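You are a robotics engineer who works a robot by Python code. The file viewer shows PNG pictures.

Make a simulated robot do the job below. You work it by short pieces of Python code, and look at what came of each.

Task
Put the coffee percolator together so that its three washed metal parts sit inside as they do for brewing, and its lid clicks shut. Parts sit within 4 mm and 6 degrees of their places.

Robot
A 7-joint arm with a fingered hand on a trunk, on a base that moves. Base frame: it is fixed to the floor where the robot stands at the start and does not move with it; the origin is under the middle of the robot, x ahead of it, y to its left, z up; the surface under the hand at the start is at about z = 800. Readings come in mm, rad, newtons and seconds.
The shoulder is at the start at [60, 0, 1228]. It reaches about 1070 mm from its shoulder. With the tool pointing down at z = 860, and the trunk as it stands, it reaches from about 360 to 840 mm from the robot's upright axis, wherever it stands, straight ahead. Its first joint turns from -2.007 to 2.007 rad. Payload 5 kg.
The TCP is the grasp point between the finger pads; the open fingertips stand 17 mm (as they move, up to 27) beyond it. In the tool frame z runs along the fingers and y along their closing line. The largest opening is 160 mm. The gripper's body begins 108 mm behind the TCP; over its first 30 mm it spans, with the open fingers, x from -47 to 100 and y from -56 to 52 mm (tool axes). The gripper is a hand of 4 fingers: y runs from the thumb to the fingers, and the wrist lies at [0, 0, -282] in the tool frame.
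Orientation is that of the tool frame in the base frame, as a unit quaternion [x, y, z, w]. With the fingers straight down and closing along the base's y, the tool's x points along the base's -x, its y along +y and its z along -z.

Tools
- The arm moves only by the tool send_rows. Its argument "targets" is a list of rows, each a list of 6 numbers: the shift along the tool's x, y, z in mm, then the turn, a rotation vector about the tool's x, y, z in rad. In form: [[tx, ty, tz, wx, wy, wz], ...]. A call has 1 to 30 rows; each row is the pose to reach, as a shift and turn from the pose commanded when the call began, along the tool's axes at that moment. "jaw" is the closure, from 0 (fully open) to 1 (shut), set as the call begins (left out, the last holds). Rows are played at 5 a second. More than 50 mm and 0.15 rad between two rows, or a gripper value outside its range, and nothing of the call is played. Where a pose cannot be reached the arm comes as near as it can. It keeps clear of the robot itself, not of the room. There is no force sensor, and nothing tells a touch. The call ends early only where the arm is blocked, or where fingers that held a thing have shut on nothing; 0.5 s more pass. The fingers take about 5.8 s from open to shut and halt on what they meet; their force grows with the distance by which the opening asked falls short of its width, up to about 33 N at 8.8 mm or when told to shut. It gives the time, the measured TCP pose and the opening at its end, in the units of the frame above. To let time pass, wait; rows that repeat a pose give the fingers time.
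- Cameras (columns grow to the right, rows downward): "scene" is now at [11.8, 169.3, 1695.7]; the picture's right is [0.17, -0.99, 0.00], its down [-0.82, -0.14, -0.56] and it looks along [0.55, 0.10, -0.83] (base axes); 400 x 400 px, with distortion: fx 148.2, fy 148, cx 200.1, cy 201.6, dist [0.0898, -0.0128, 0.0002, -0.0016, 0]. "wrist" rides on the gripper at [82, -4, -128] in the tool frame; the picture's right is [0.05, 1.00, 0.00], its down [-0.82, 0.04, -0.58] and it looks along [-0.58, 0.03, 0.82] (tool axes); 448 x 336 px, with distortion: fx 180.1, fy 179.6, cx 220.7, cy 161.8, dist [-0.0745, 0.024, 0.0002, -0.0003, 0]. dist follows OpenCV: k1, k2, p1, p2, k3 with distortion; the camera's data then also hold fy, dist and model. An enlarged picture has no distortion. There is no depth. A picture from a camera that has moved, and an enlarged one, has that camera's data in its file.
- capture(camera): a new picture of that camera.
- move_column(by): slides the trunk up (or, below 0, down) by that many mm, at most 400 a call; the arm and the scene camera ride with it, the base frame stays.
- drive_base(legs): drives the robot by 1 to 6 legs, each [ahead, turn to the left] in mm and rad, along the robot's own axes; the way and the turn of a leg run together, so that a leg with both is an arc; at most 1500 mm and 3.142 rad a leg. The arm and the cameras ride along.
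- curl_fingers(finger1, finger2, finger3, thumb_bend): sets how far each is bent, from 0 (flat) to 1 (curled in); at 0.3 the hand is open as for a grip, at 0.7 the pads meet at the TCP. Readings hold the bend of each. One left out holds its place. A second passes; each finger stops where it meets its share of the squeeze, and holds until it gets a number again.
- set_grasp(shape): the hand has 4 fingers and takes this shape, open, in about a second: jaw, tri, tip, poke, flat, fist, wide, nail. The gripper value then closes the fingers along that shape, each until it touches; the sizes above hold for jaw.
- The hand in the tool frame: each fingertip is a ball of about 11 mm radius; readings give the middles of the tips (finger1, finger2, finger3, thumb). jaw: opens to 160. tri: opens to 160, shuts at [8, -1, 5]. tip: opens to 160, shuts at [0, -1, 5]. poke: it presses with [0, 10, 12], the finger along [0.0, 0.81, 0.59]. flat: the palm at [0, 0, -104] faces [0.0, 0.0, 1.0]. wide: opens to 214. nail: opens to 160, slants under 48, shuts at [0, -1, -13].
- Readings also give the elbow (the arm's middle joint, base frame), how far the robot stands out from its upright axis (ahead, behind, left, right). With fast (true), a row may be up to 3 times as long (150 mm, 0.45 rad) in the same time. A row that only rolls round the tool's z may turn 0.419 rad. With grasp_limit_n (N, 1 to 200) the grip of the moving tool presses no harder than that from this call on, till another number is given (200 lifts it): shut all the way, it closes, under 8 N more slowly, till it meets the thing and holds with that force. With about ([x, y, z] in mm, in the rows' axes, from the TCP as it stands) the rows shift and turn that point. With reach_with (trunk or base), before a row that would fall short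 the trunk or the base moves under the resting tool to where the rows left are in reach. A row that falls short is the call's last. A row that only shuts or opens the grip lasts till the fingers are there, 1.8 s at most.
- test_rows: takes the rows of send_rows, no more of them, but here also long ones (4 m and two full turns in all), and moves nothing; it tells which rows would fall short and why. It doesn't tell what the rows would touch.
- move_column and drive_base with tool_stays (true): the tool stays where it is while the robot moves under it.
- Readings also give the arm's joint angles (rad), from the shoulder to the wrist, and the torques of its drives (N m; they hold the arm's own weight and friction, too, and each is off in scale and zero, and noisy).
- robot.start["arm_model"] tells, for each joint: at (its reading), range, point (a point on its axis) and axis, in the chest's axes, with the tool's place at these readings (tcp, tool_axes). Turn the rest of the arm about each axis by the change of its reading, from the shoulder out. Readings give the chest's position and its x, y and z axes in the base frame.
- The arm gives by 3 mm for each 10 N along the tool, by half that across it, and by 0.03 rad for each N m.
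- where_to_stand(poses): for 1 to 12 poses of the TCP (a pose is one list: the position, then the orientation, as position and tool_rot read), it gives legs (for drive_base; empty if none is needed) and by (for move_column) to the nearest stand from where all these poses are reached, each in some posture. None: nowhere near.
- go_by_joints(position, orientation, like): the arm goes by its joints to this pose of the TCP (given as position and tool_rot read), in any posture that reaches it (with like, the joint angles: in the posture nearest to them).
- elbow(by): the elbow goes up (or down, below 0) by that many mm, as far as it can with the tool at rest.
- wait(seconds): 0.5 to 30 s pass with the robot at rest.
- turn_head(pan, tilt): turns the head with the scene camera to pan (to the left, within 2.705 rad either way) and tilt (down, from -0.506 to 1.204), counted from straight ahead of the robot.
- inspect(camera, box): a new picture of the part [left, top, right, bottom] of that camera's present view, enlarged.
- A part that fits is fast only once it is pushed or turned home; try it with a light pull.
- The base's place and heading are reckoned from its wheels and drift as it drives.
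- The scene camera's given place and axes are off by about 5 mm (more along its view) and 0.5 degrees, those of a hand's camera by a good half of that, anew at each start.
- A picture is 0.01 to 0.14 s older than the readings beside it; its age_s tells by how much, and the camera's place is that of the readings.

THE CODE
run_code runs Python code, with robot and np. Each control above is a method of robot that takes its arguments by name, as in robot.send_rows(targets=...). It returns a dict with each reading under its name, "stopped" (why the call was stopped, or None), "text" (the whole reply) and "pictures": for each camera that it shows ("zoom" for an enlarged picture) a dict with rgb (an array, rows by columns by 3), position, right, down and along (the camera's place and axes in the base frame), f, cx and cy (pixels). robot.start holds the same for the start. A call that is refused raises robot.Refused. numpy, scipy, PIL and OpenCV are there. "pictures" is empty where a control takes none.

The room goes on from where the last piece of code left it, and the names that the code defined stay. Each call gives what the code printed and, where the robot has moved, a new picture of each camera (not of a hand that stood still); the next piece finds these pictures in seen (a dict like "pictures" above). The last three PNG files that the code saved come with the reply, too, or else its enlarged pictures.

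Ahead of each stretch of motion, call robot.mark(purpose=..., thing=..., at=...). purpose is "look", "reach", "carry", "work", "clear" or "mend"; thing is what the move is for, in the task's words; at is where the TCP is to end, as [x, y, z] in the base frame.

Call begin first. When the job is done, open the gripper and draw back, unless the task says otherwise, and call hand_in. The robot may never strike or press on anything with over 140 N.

Request:
begin()

```text
The code runs in /workdir/runs/start0.
t: 0.0
position: [505.9, 202.3, 1166.5]
tool_rot: [0.0, 1.0, 0.0, 0.0]
gripper_width: 160.2
shape: jaw
bend: [0.3, 0.3, 0.3, 0.3]
fingertips: [[29.8, 89.7, 7.4], [0.1, 90.1, 7.7], [-30.3, 90.7, 7.2], [0.2, -91.7, 4.5]]
joint angles: [-0.164, 0.23, 0.298, 1.834, -0.433, 1.283, -1.438]
joint torques: [1.24, -20.52, 1.39, -12.13, -0.13, 0.05, -0.03]
elbow: [180.4, 32.4, 1595.1]
trunk travel left (down, up): [-837.0, 153.0]
robot x, y, heading: [0.2, -1.8, -0.005]
stands out: [561.0, 302.0, 345.0, 345.0]
chest position: [-1.0, 0.4, 1227.2]
chest axes: [[1.0, 0.0, 0.0], [0.0, 1.0, -0.0001], [0.0, 0.0001, 1.0]]
head pan, tilt: [0.173, 0.979]
at 0 s; pictures: scene, wrist
```

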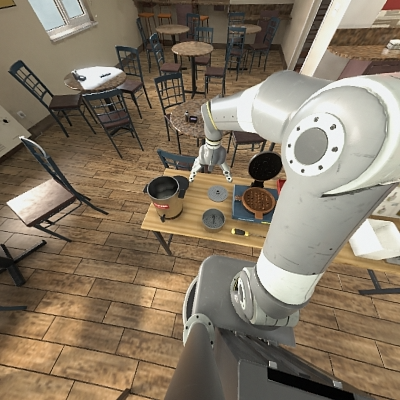

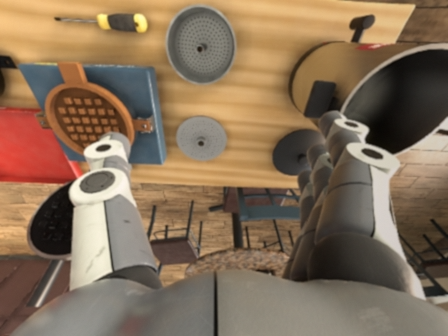

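```python
from PIL import Image
import cv2, json
print(robot.start.keys())
print(robot.start['arm_model'])
for k,v in robot.start['pictures'].items():
    print(k,{a:b for a,b in v.items() if a!='rgb'})
r=robot.inspect(camera='scene',box=[135,150,255,250])
z=r['pictures']['zoom']; print({a:b for a,b in z.items() if a!='rgb'}, z['rgb'].shape)
Z0=z
r=robot.inspect(camera='wrist',box=[140,0,300,180]); Z1=r['pictures']['zoom']
r=robot.inspect(camera='wrist',box=[260,0,448,190]); Z2=r['pictures']['zoom']
```

```text
dict_keys(['stopped', 'text', 't', 'position', 'tool_rot', 'gripper_width', 'shape', 'bend', 'fingertips', 'joint angles', 'joint torques', 'elbow', 'trunk travel left (down, up)', 'robot x, y, heading', 'stands out', 'chest position', 'chest axes', 'head pan, tilt', 'pictures', 'arm_model'])
{'at': [-0.16424, 0.22951, 0.29775, 1.83399, -0.43232, 1.28212, -1.43833], 'range': [[-1.95477, 1.95477], [-0.31416, 2.70526], [-2.56563, 2.56563], [0.03491, 2.56563], [-2.86234, 2.86234], [-2.86234, 2.86234], [-3.00197, 3.00197]], 'point': [[60.0, -0.1, -99.9], [59.9, -0.2, 0.1], [86.0, 4.1, 113.1], [181.2, 31.7, 368.2], [297.1, 90.1, 344.9], [506.1, 201.5, 221.0], [506.2, 201.6, 151.0]], 'axis': [[0.0, 0.0001, -1.0], [-0.1636, 0.9865, 0.0001], [0.2245, 0.0371, 0.9738], [-0.4383, 0.8963, 0.0669], [0.782, 0.4169, -0.4633], [-0.1142, 0.8586, -0.4997], [0.0002, 0.0005, -1.0]], 'slides': [False, False, False, False, False, False, False], 'tcp': [506.2, 201.7, -60.7], 'tool_axes': [[-1.0, 0.0, -0.0002], [0.0, 1.0, 0.0005], [0.0002, 0.0005, -1.0]]}
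scene {'position': array([  11.8,  169.3, 1695.7]), 'right': array([ 1.715e-01, -9.852e-01,  1.000e-04]), 'down': array([-0.8182, -0.1425, -0.5571]), 'along': array([ 0.5488,  0.0954, -0.8305]), 'f': 148.2, 'cx': 200.1, 'cy': 201.6, 'fy': 148.0, 'dist': array([ 0.0898, -0.0128,  0.0002, -0.0016,  0.    ]), 'model': 'radial', 'age_s': 0.021}
wrist {'position': array([ 424.1,  196.3, 1294.1]), 'right': array([-5.170e-02,  9.987e-01, -6.000e-04]), 'down': array([0.8143, 0.0425, 0.5789]), 'along': array([ 0.5782,  0.0294, -0.8154]), 'f': 180.1, 'cx': 220.7, 'cy': 161.8, 'fy': 179.6, 'dist': array([-0.0745,  0.024 ,  0.0002, -0.0003,  0.    ]), 'model': 'radial', 'age_s': 0.047}
{'position': array([  11.8,  169.3, 1695.7]), 'right': array([ 1.715e-01, -9.852e-01,  1.000e-04]), 'down': array([-0.8182, -0.1425, -0.5571]), 'along': array([ 0.5488,  0.0954, -0.8305]), 'f': 501.2, 'cx': 216.1, 'cy': 205.1, 'age_s': 0.021} (400, 400, 3)
at 0 s; pictures: 002_zoom.png, 003_zoom.png, 004_zoom.png
```

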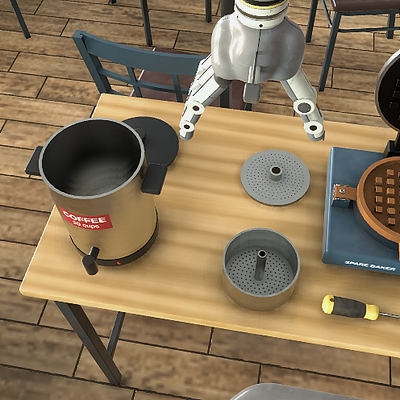

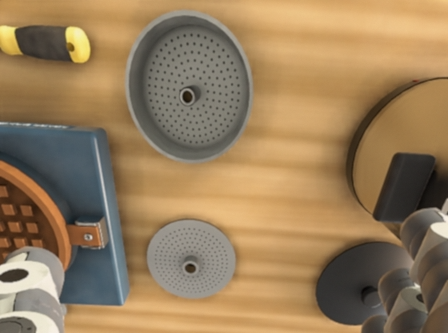

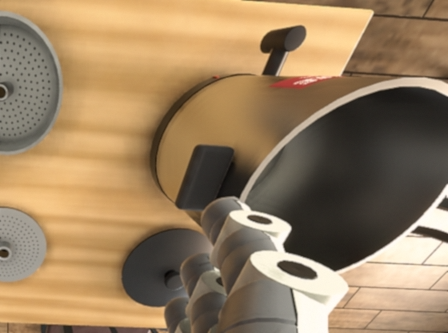

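```python
r=robot.inspect(camera='scene',box=[220,140,400,320]); Z3=r['pictures']['zoom']
r=robot.inspect(camera='wrist',box=[0,0,180,200]); Z4=r['pictures']['zoom']
r=robot.inspect(camera='scene',box=[135,165,200,230]); Z5=r['pictures']['zoom']
```

```text
at 0 s; pictures: 005_zoom.png, 006_zoom.png, 007_zoom.png
```

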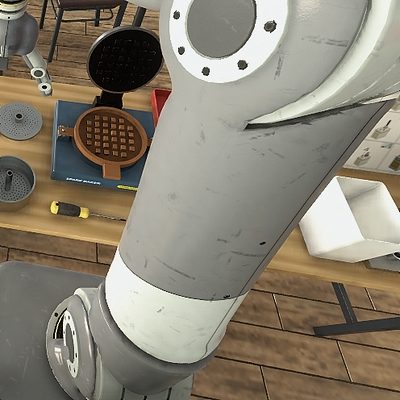

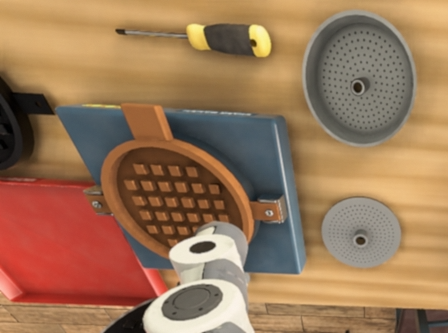

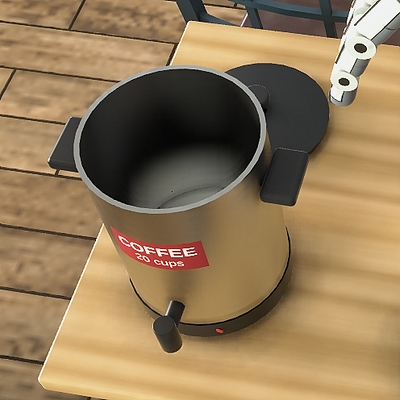

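```python
r=robot.inspect(camera='scene',box=[334,210,400,276]); Z6=r['pictures']['zoom']
r=robot.inspect(camera='scene',box=[180,170,246,236]); Z7=r['pictures']['zoom']
r=robot.capture(camera='scene'); S0=r['pictures']['scene']
Image.fromarray(S0['rgb']).resize((1200,1200),Image.LANCZOS).save('s0.png')
Image.fromarray(Z6['rgb']).resize((800,800),Image.LANCZOS).save('z6.png')
Image.fromarray(Z7['rgb']).resize((1000,1000),Image.LANCZOS).save('z7.png')
```

```text
at 0 s; pictures: s0.png, z6.png, z7.png
```

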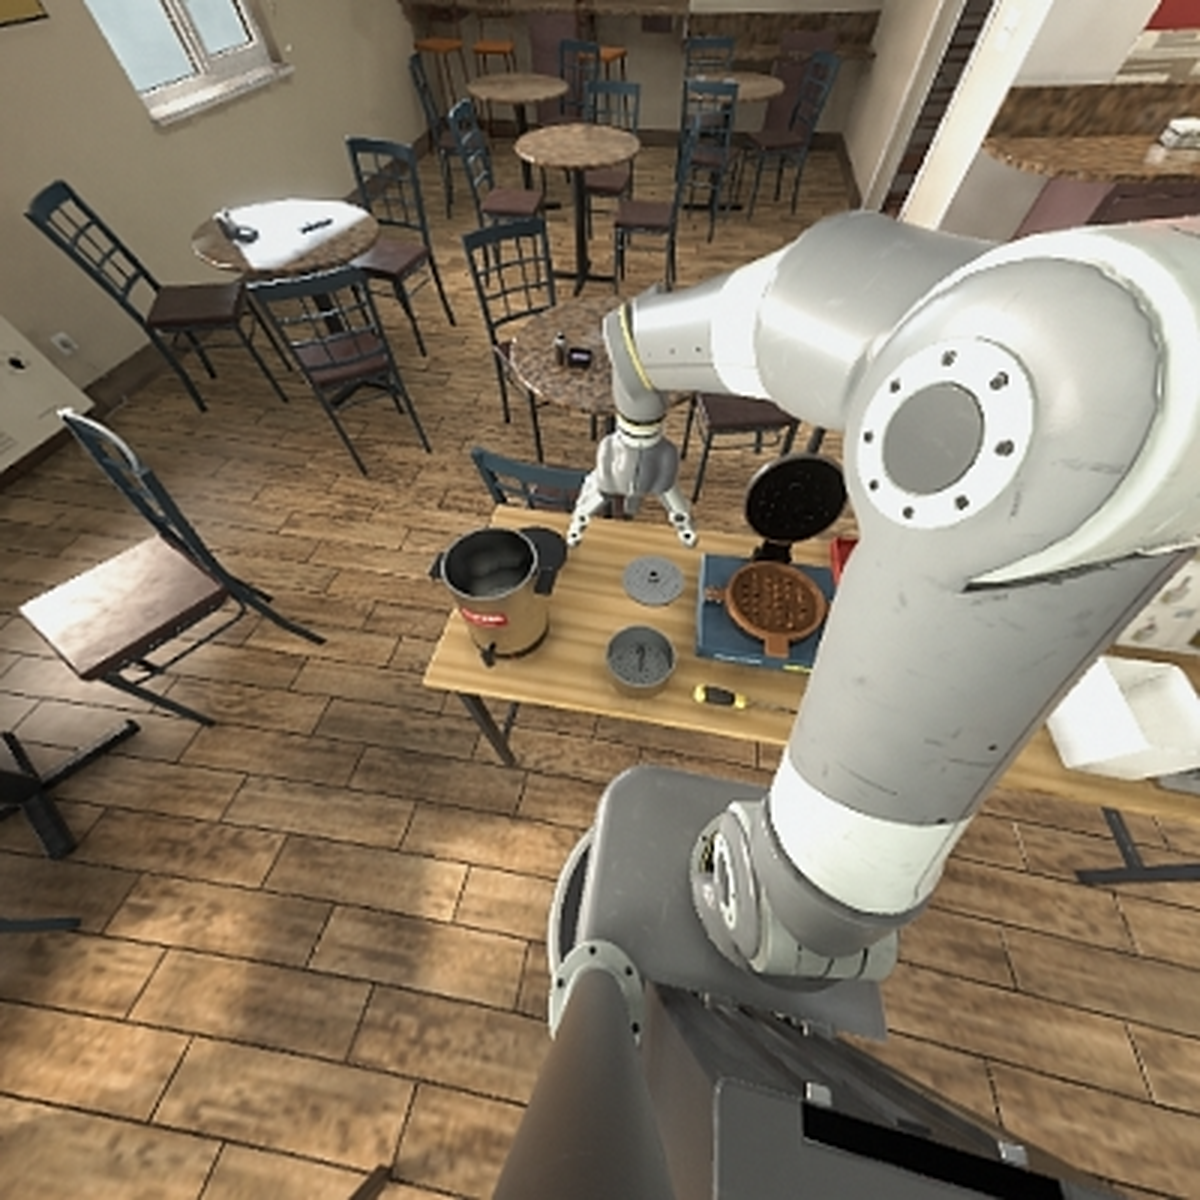

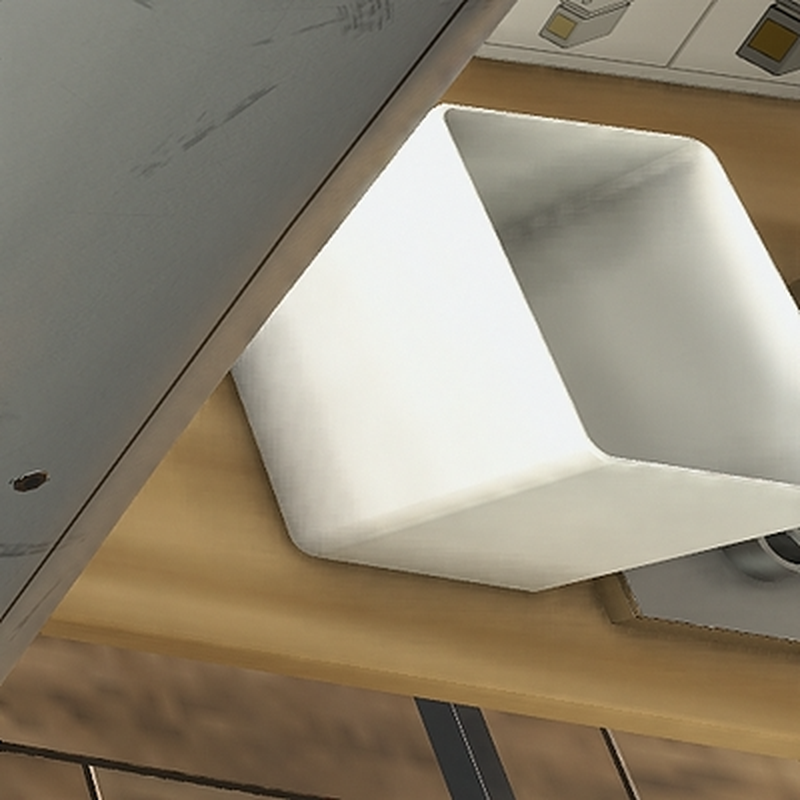

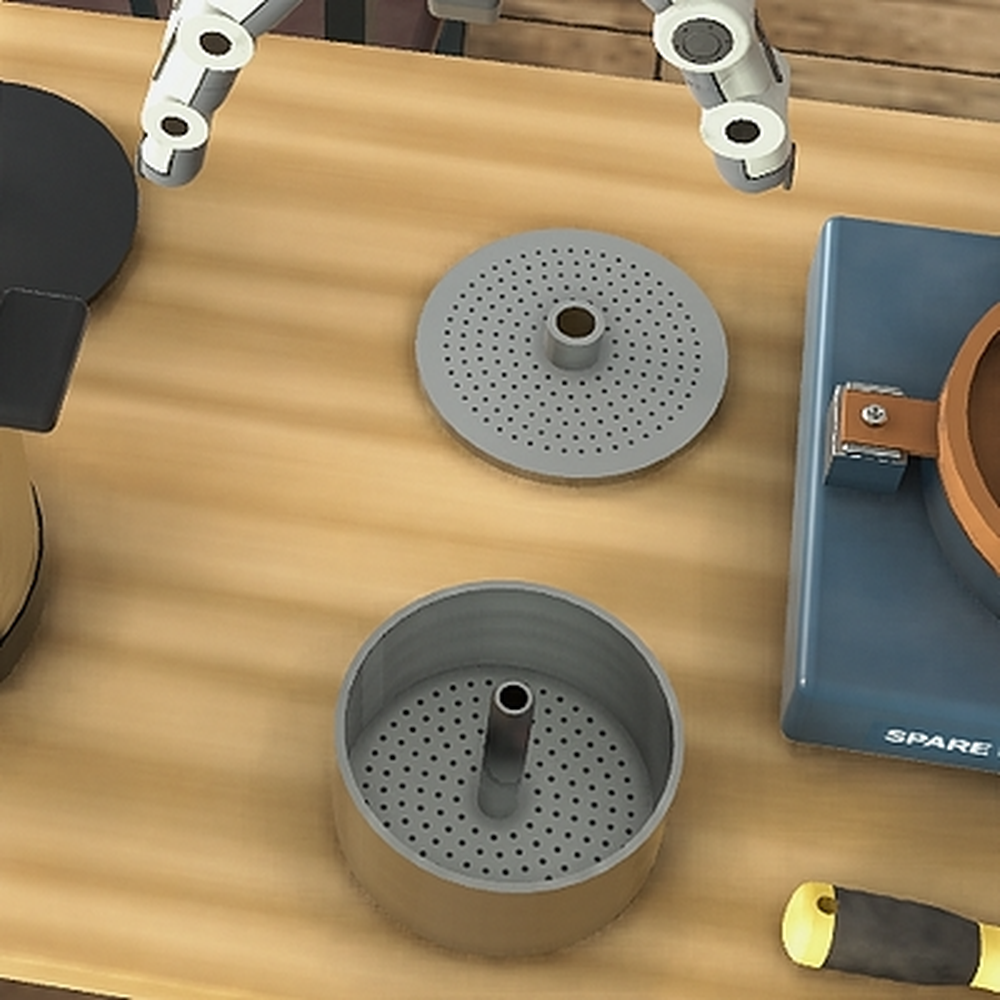

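```python
from scipy.spatial.transform import Rotation as Rot
from scipy.optimize import least_squares
def Kd(p):
    K=np.array([[p['f'],0,p['cx']],[0,p.get('fy',p['f']),p['cy']],[0,0,1.]])
    return K, np.array(p.get('dist',np.zeros(5)),float)
def Rm(p): return np.array([p['right'],p['down'],p['along']],float)
def ray(p,u,v):
    K,d=Kd(p)
    n=cv2.undistortPointsIter(np.array([[[u,v]]],float),K,d,None,None,(3,100,1e-9))[0,0]
    w=Rm(p).T@np.array([n[0],n[1],1]); return w/np.linalg.norm(w)
def hit(p,u,v,z):
    w=ray(p,u,v); o=np.array(p['position']); return o+w*(z-o[2])/w[2]
def proj(p,P):
    P=np.atleast_2d(np.array(P,float)); c=(P-p['position'])@Rm(p).T
    K,d=Kd(p)
    return cv2.projectPoints(c,np.zeros(3),np.zeros(3),K,d)[0][:,0]
def tri(obs):
    A=np.zeros((3,3));b=np.zeros(3)
    for p,u,v in obs:
        w=ray(p,u,v);M=np.eye(3)-np.outer(w,w);A+=M;b+=M@p['position']
    X=np.linalg.solve(A,b)
    return X,[float(np.linalg.norm(np.cross(X-p['position'],ray(p,u,v)))) for p,u,v in obs]
def ortho(p,z,xr,yr,s=1):
    xs=np.arange(xr[1],xr[0],-s);ys=np.arange(yr[1],yr[0],-s)
    X,Y=np.meshgrid(xs,ys,indexing='ij')
    P=np.stack([X.ravel(),Y.ravel(),np.full(X.size,z)],1)
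    uv=proj(p,P).reshape(len(xs),len(ys),2).astype(np.float32)
    return cv2.remap(p['rgb'],uv[...,0],uv[...,1],cv2.INTER_CUBIC)
np.set_printoptions(precision=2,suppress=True)
print('spreader hub top',tri([(Z7,576*.4-.3,320*.4-.3),(Z1,190.5,268)]))
print('basket tube top',tri([(Z7,513*.4-.3,697*.4-.3),(Z1,187.5,96)]))
print('table corner',tri([(Z5,39,378),(Z2,374,10)]))
print('table corner far',hit(Z0,101,94,800))
print('urn rim', hit(Z5,172,139,1030), 'lid',hit(Z5,255,95,830))
Image.fromarray(np.vstack([ortho(S0,800,(250,850),(-300,800)),ortho(robot.start['pictures']['wrist'],800,(250,850),(-300,800))])).save('o.png')
```

```text
spreader hub top (array([665.33, 156.16, 872.03]), [0.5493026542560041, 0.5493026542560118])
basket tube top (array([441.99, 160.36, 912.97]), [1.506397052661706, 1.5063970526616444])
table corner (array([341.39, 606.61, 807.3 ]), [2.929901437434081, 2.9299014374340673])
table corner far [886.92 616.8  800.  ]
urn rim [ 510.97  470.15 1030.  ] lid [747.41 479.35 830.  ]
at 0 s; pictures: o.png
```

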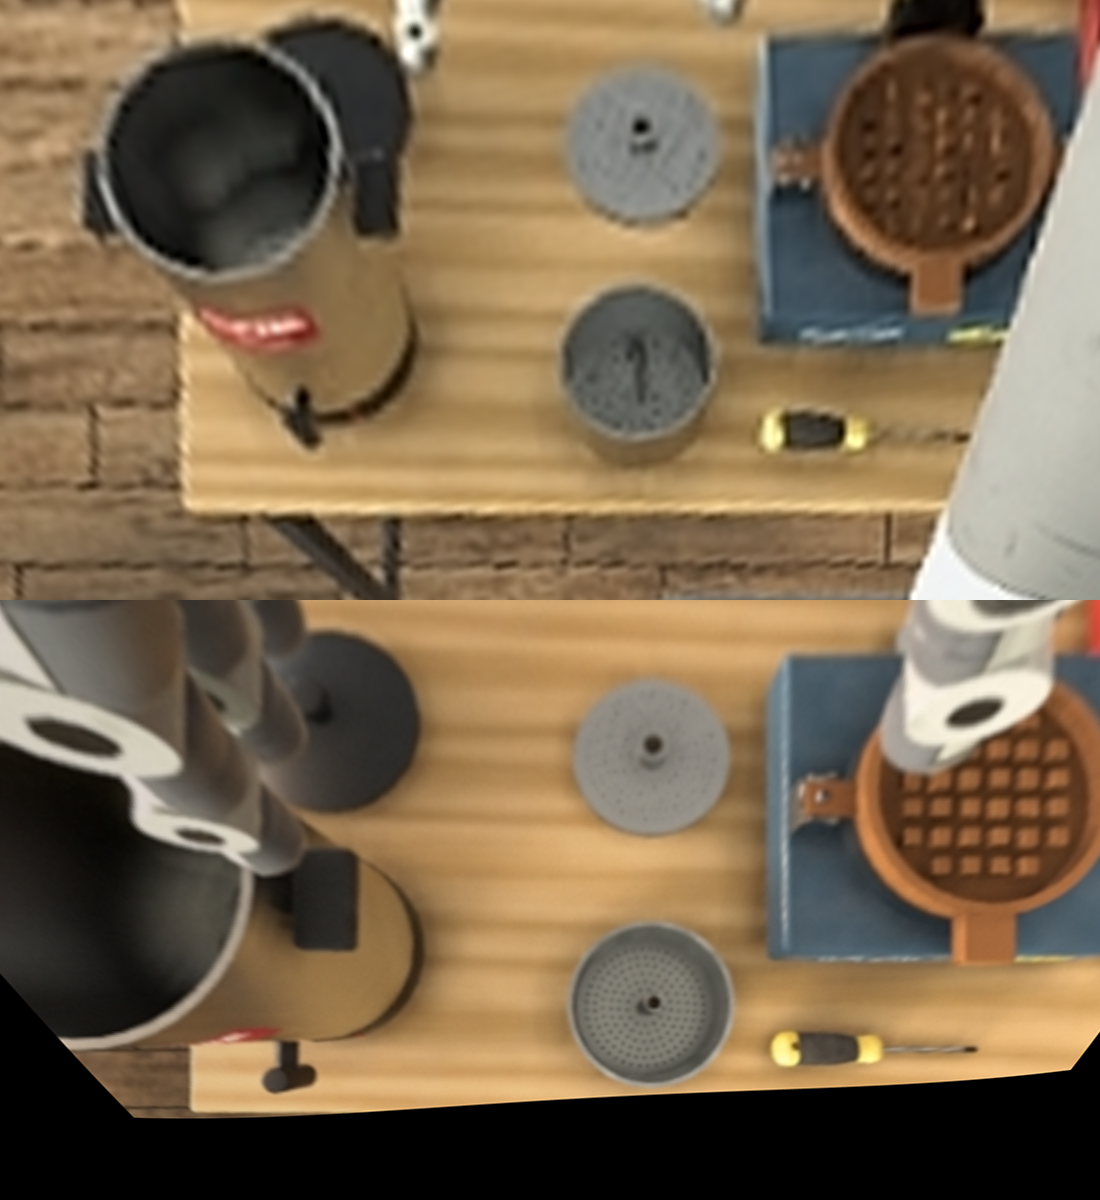

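```python
def save(p,name,s=2,g=1.0):
    a=p['rgb'] if isinstance(p,dict) else p
    a=(255*(a/255.)**g).astype(np.uint8)
    Image.fromarray(a).resize((int(a.shape[1]*s),int(a.shape[0]*s)),Image.BICUBIC).save(name)
def insp(cam,box):
    return robot.inspect(camera=cam,box=[int(b) for b in box])['pictures']['zoom']
save(Z5,'a.png',3,0.6)
Z8=insp('wrist',[336,40,448,160]); save(Z8,'b.png',2,0.5)
Z9=insp('wrist',[160,0,245,90]); save(Z9,'c.png',3,0.8)
```

```text
at 0 s; pictures: a.png, b.png, c.png
```

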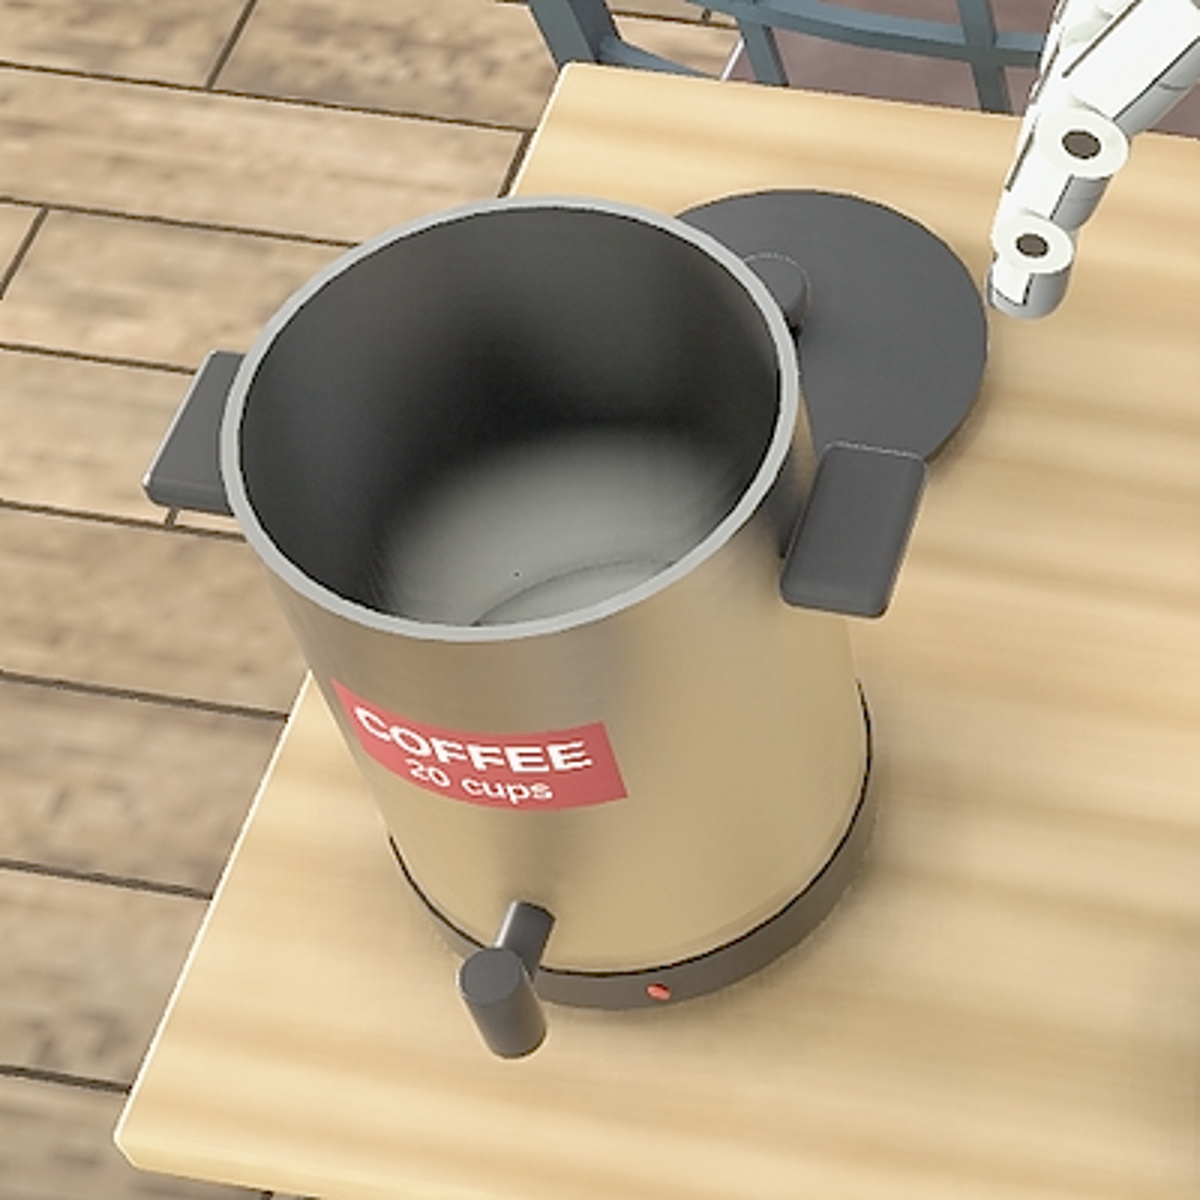

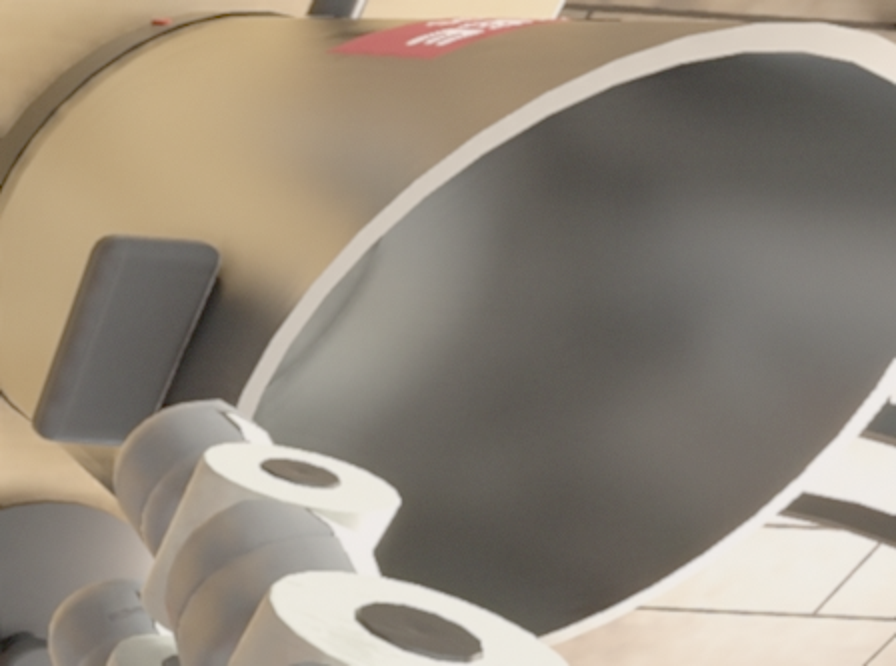

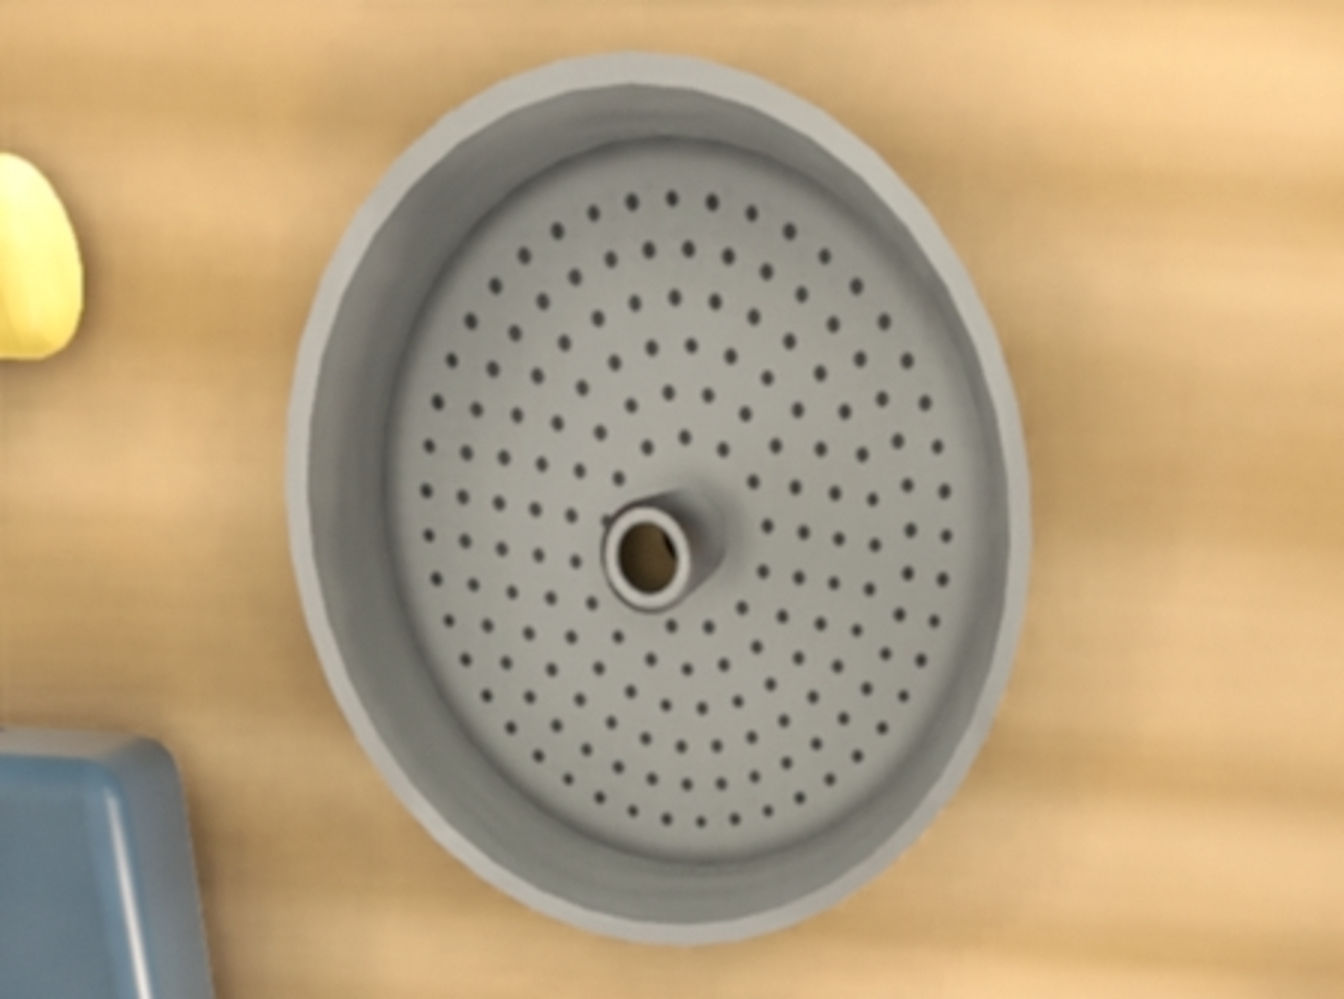

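```python
W0=robot.start['pictures']['wrist']
Image.fromarray(np.vstack([ortho(S0,800,(250,1000),(-1400,800),1.5),ortho(W0,800,(250,1000),(-1400,800),1.5)])).save('o.png')
Za=insp('wrist',[0,20,80,200]); save(Za,'b.png',2,0.8)
Zb=insp('wrist',[265,110,385,200]); save(Zb,'c.png',3,0.7)
```

```text
at 0 s; pictures: o.png, b.png, c.png
```

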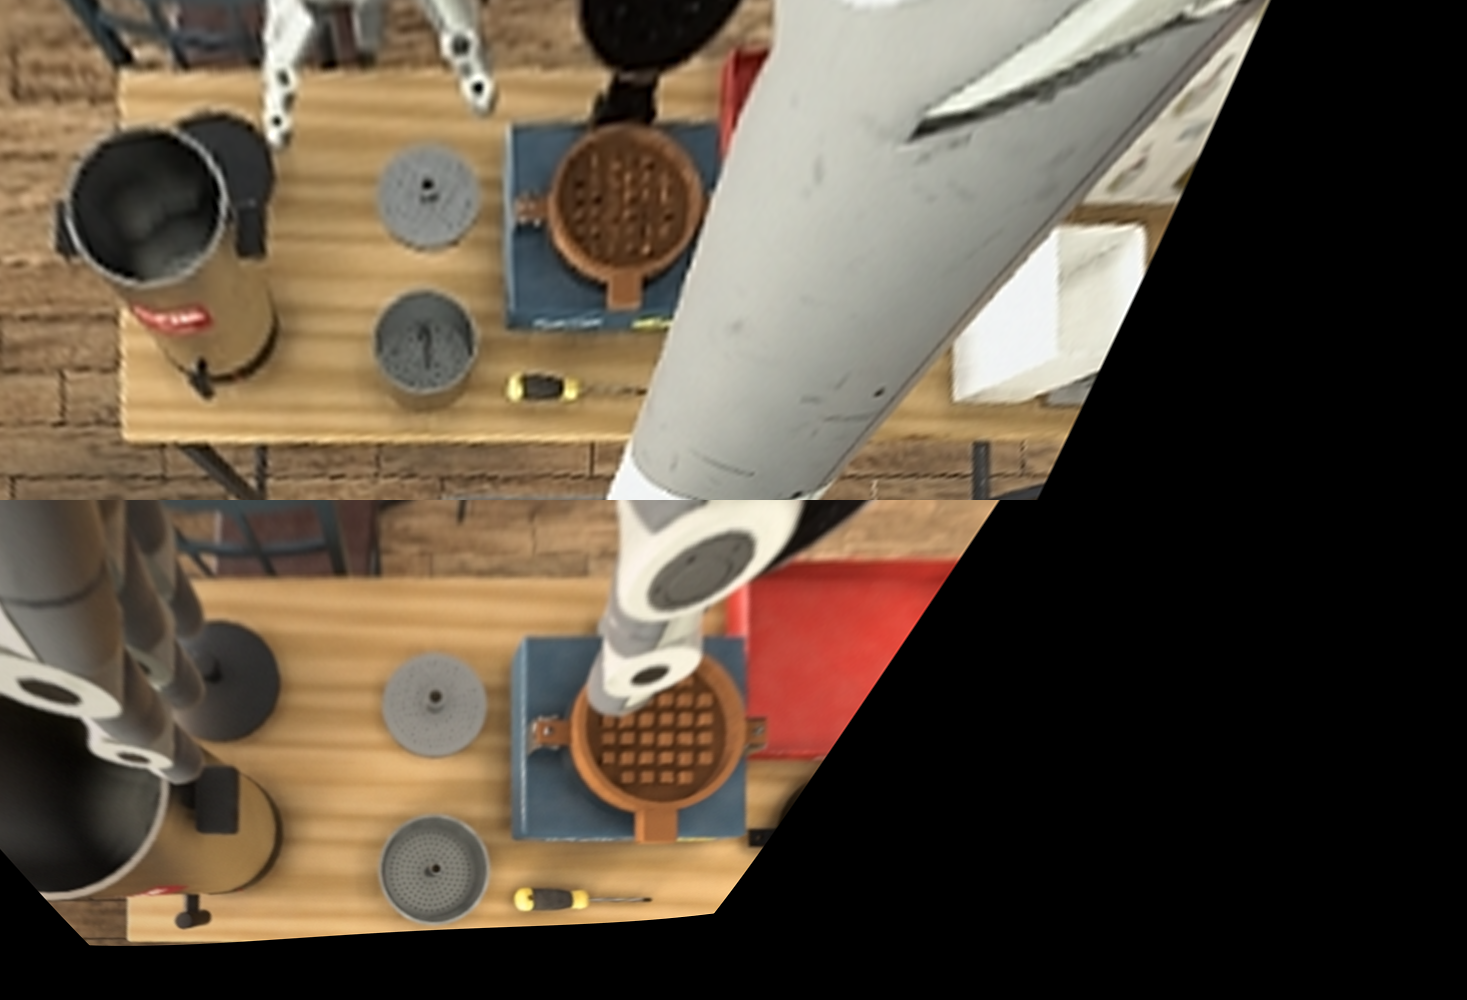

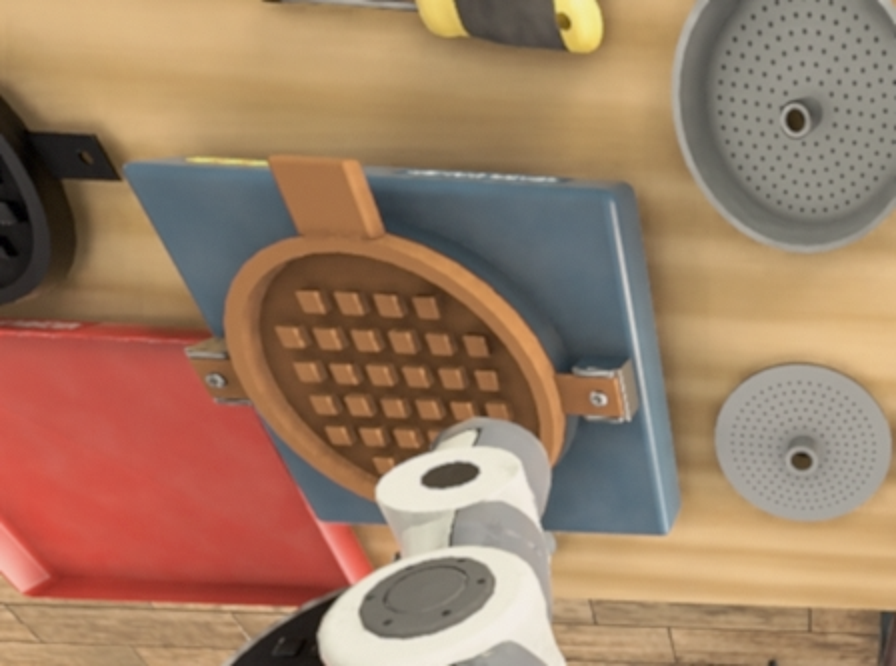

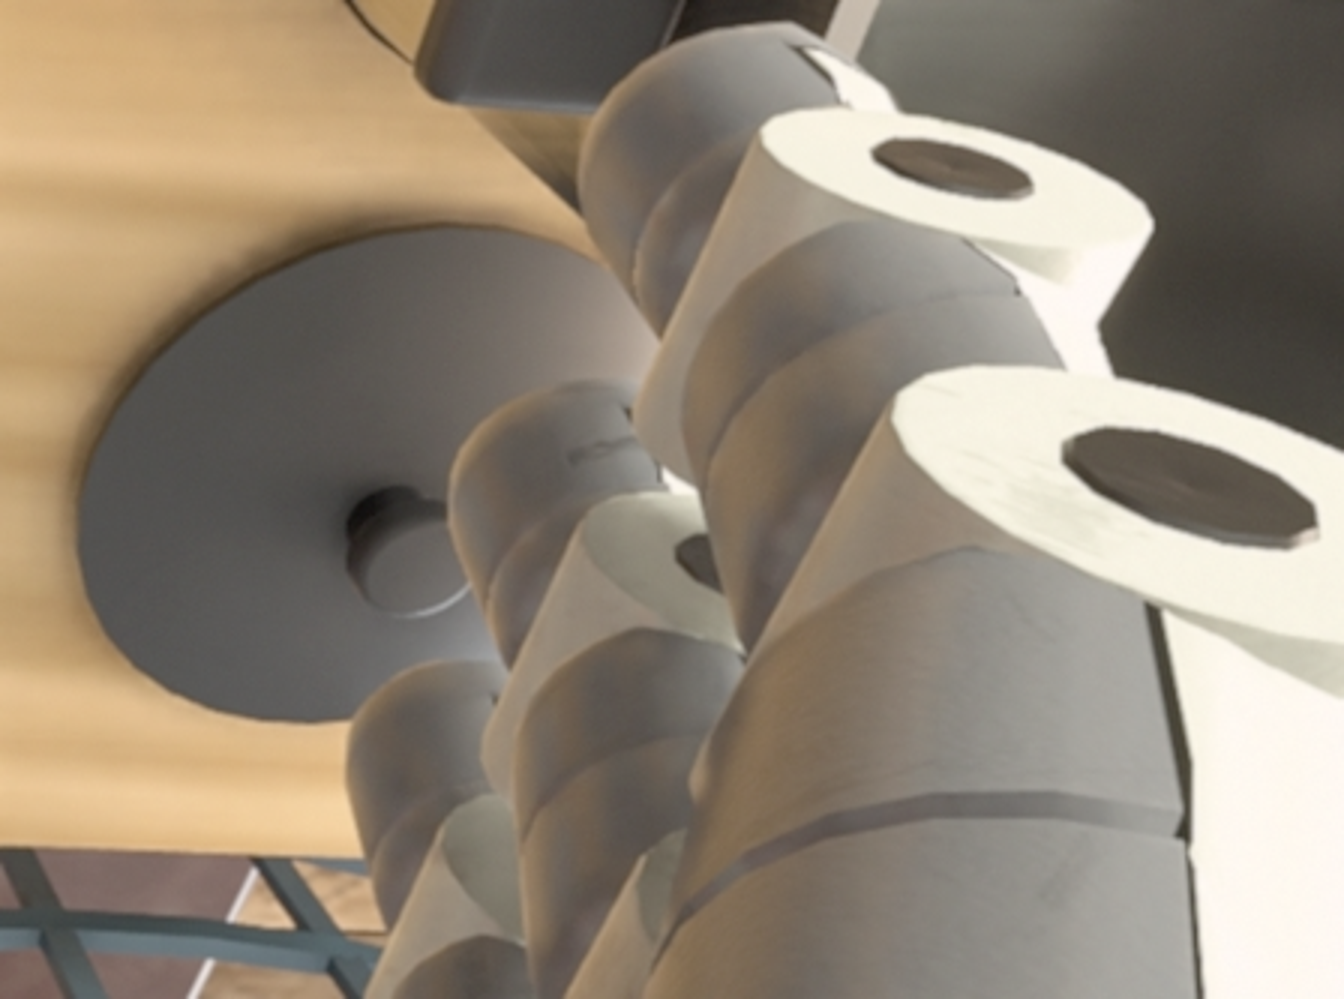

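```python
from scipy.ndimage import map_coordinates, gaussian_filter
def circ(c,r,n=120,a0=0,a1=2*np.pi,R=None):
    t=np.linspace(a0,a1,n,endpoint=False)
    P=np.stack([r*np.cos(t),r*np.sin(t),0*t],1)
    if R is not None: P=P@R.T
    return P+np.array(c)
def draw(p,name,curves,s=3,g=1.0,crop=None):
    a=(255*(p['rgb']/255.)**g).astype(np.uint8)
    im=cv2.resize(a,None,fx=s,fy=s,interpolation=cv2.INTER_CUBIC)
    cols=[(255,0,0),(0,255,0),(0,128,255),(255,0,255),(255,255,0),(0,255,255)]
    for i,C in enumerate(curves):
        for u,v in (proj(p,C)+.5)*s-.5:
            if abs(u)<1e4 and abs(v)<1e4: cv2.circle(im,(int(round(u)),int(round(v))),1,cols[i%6],-1)
    if crop: im=im[crop[1]*s:crop[3]*s,crop[0]*s:crop[2]*s]
    Image.fromarray(im).save(name)
def fitc(obs,x0,fix=None):
    # obs: list of (pic, pts); horizontal circle x,y,z,r
    fix=fix or {}
    def full(x):
        x=np.array(x,float)
        for k,v in fix.items(): x[k]=v
        return x
    rays=[(np.array(p['position']),np.array([ray(p,u,v) for u,v in pts])) for p,pts in obs]
    def f(x):
        x=full(x);o=[]
        for c,w in rays:
            P=c+w*((x[2]-c[2])/w[:,2])[:,None]
            o+=list(np.hypot(P[:,0]-x[0],P[:,1]-x[1])-x[3])
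        return np.array(o)
    s=least_squares(f,x0,loss='soft_l1',f_scale=.4)
    return full(s.x),float(np.sqrt(np.mean(s.fun**2)))
def sc(pts,s): return (np.array(pts,float)+.5)/s-.5
rimS=sc([(221,440),(250,340),(350,245),(540,197),(680,220),(770,292),(800,385),(770,490),(660,592),(470,641),(340,617),(255,545)],3)
rimW=sc([(240,405),(283,315),(380,210),(520,105),(680,40),(790,22),(860,35),(545,640),(640,606),(800,490)],2)
print('rim',fitc([(Z5,rimS),(Z8,rimW[:7])],[500,460,1040,88]))
baseS=sc([(390,840),(410,890),(470,945),(580,974),(700,955),(800,897),(860,810),(871,740),(860,682)],3)
for z in (820,830,840): print('base ring',fitc([(Z5,baseS)],[500,460,z,88],{2:z}))
bS=sc([(336,735),(365,640),(430,595),(510,580),(600,602),(665,665),(686,740),(660,825),(590,880),(510,893),(420,870),(355,810)],2.5)
bW=sc([(285,480),(320,290),(430,135),(630,51),(800,100),(950,250),(1031,520),(990,740),(880,880),(690,945),(500,890),(350,730)],3)
print('basket rim',fitc([(Z7,bS),(Z9,bW)],[445,160,880,66]))
tW=sc([(602,558),(648,503),(693,556),(650,613)],3); tWi=sc([(617,557),(648,520),(678,557),(649,594)],3)
for z in (880,900,913): print(z,fitc([(Z9,tW)],[445,160,z,8],{2:z}),fitc([(Z9,tWi)],[445,160,z,8],{2:z}))
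sS=sc([(416,350),(450,275),(570,228),(690,272),(729,355),(690,440),(575,479),(460,440)],2.5)
for z in (805,810,820,830): print(z,fitc([(Z7,sS)],[690,160,z,70],{2:z}))
```

```text
rim (array([ 501.73,  464.04, 1047.31,   88.11]), 2.3138409759272003)
base ring (array([517.42, 473.75, 820.  ,  92.01]), 0.5788998743489425)
base ring (array([511.65, 470.27, 830.  ,  90.96]), 0.5721966298254215)
base ring (array([505.87, 466.8 , 840.  ,  89.91]), 0.5654954033676747)
basket rim (array([443.43, 159.43, 882.86,  70.46]), 1.3721131519478698)
880 (array([444.55, 155.2 , 880.  ,   8.74]), 0.0709211638234494) (array([444.32, 155.18, 880.  ,   5.86]), 0.06276318892750717)
900 (array([443.56, 157.18, 900.  ,   8.31]), 0.06749583762023166) (array([443.35, 157.17, 900.  ,   5.58]), 0.05973187710978354)
913 (array([442.92, 158.47, 913.  ,   8.04]), 0.06526938303199474) (array([442.71, 158.46, 913.  ,   5.39]), 0.05776152767498104)
805 (array([700.01, 155.55, 805.  ,  77.65]), 1.4095789287594198)
810 (array([696.14, 155.62, 810.  ,  77.22]), 1.4016356878310627)
820 (array([688.42, 155.78, 820.  ,  76.35]), 1.385750204724727)
830 (array([680.69, 155.93, 830.  ,  75.47]), 1.3698720495736088)
at 0 s; pictures: none, as the robot has not moved
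```

```python
from scipy.spatial.transform import Slerp
ST={'P':np.array(robot.start['position'],float),'R':Rot.from_quat(robot.start['tool_rot']),'last':robot.start}
DOWN=Rot.from_quat([0,1,0,0])
def yawR(deg): return Rot.from_euler('z',deg,degrees=True)*DOWN
def rows_for(way,step=40,astep=0.12,ease=True):
    P0,R0=ST['P'],ST['R'];rows=[];p,r=P0,R0
    for w in way:
        q=np.array(w[0],float);s=w[1] if w[1] is not None else r
        st=w[2] if len(w)>2 else step
        n=int(max(1,np.ceil(np.linalg.norm(q-p)/st-1e-6),np.ceil((r.inv()*s).magnitude()/astep-1e-6)))
        sl=Slerp([0,1],Rot.concatenate([r,s]))
        for i in range(1,n+1):
            t=i/n
            rows.append([float(x) for x in list(R0.inv().apply(p+(q-p)*t-P0))+list((R0.inv()*sl(t)).as_rotvec())])
        p,r=q,s
    return rows,p,r
def report(r):
    print('stopped',r['stopped'],'t',r['t'],'pos',r['position'],'cmd',ST['P'],'rot err',np.degrees((Rot.from_quat(r['tool_rot'])*ST['R'].inv()).as_rotvec()),'w',r['gripper_width'])
    print(' tips',r['fingertips'],'bend',r['bend']);print(' q',r['joint angles'],'tau',r['joint torques'],'elbow',r['elbow'])
def go(way,step=40,astep=0.12,**kw):
    rows,p,r=rows_for(way,step,astep)
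    res=robot.send_rows(targets=rows,**kw)
    ST['P'],ST['R'],ST['last']=p,r,res
    report(res)
    if res['stopped']:
        print(res['text']); ST['P']=np.array(res['position'],float); ST['R']=Rot.from_quat(res['tool_rot'])
    return res
def test(way):
    rows,p,r=rows_for(way,120,0.4)
    print(robot.test_rows(targets=rows)['text'])
test([([525,440,1166.5],DOWN)])
robot.mark(purpose='look',thing='coffee percolator',at=[525,440,1166.5])
r=go([([525,440,1166.5],DOWN)])
print(r['text'], r['pictures'].keys())
```

```text
every row is in reach
fingertips at the last pose, as now bent (base frame): [[495.0, 530.0, 1160.0], [525.0, 530.0, 1160.0], [555.0, 530.0, 1160.0], [525.0, 348.0, 1163.0]]
stopped None t 1.7 pos [524.2, 439.1, 1165.5] cmd [ 525.   440.  1166.5] rot err [-0.23  0.11  0.  ] w 160.2
 tips [[30.4, 90.7, 6.4], [0.2, 89.8, 6.9], [-30.0, 90.0, 5.2], [0.2, -91.7, 4.5]] bend [0.3, 0.3, 0.3, 0.3]
 q [-0.545, 0.623, 0.344, 1.262, -0.66, 1.539, -1.136] tau [1.28, -29.77, 3.4, -12.32, -0.13, 0.1, 0.01] elbow [272.1, 143.4, 1520.1]
t: 1.7
position: [524.2, 439.1, 1165.5]
tool_rot: [0.0, 1.0, -0.002, -0.001]
gripper_width: 160.2
shape: jaw
bend: [0.3, 0.3, 0.3, 0.3]
fingertips: [[30.4, 90.7, 6.4], [0.2, 89.8, 6.9], [-30.0, 90.0, 5.2], [0.2, -91.7, 4.5]]
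joint angles: [-0.545, 0.623, 0.344, 1.262, -0.66, 1.539, -1.136]
joint torques: [1.28, -29.77, 3.4, -12.32, -0.13, 0.1, 0.01]
elbow: [272.1, 143.4, 1520.1]
joints allow a turn about the tool's z of: [5.76, -1.92]
trunk travel left (down, up): [-837.0, 153.0]
robot x, y, heading: [0.2, -1.8, -0.005]
stands out: [585.0, 302.0, 541.0, 345.0]
chest position: [-1.0, 0.3, 1227.2]
chest axes: [[1.0, 0.0, 0.0], [0.0, 1.0, 0.0], [0.0, 0.0, 1.0]]
head pan, tilt: [0.173, 0.979] dict_keys([])
at 2 s; pictures: scene, wrist
```

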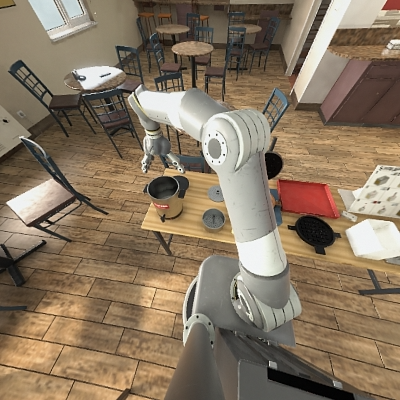

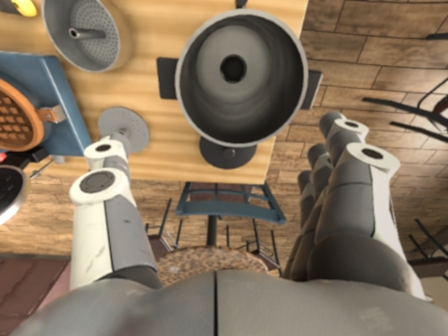

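```python
W1=seen['wrist'];S1=seen['scene']
U1=insp('wrist',[150,4,340,150]); save(U1,'a.png',3,0.7)
B1=insp('wrist',[0,120,112,204]); save(B1,'b.png',3,0.9)
T1=insp('scene',[270,150,400,280]); save(T1,'c.png',3,0.9)
```

```text
at 2 s; pictures: a.png, b.png, c.png
```

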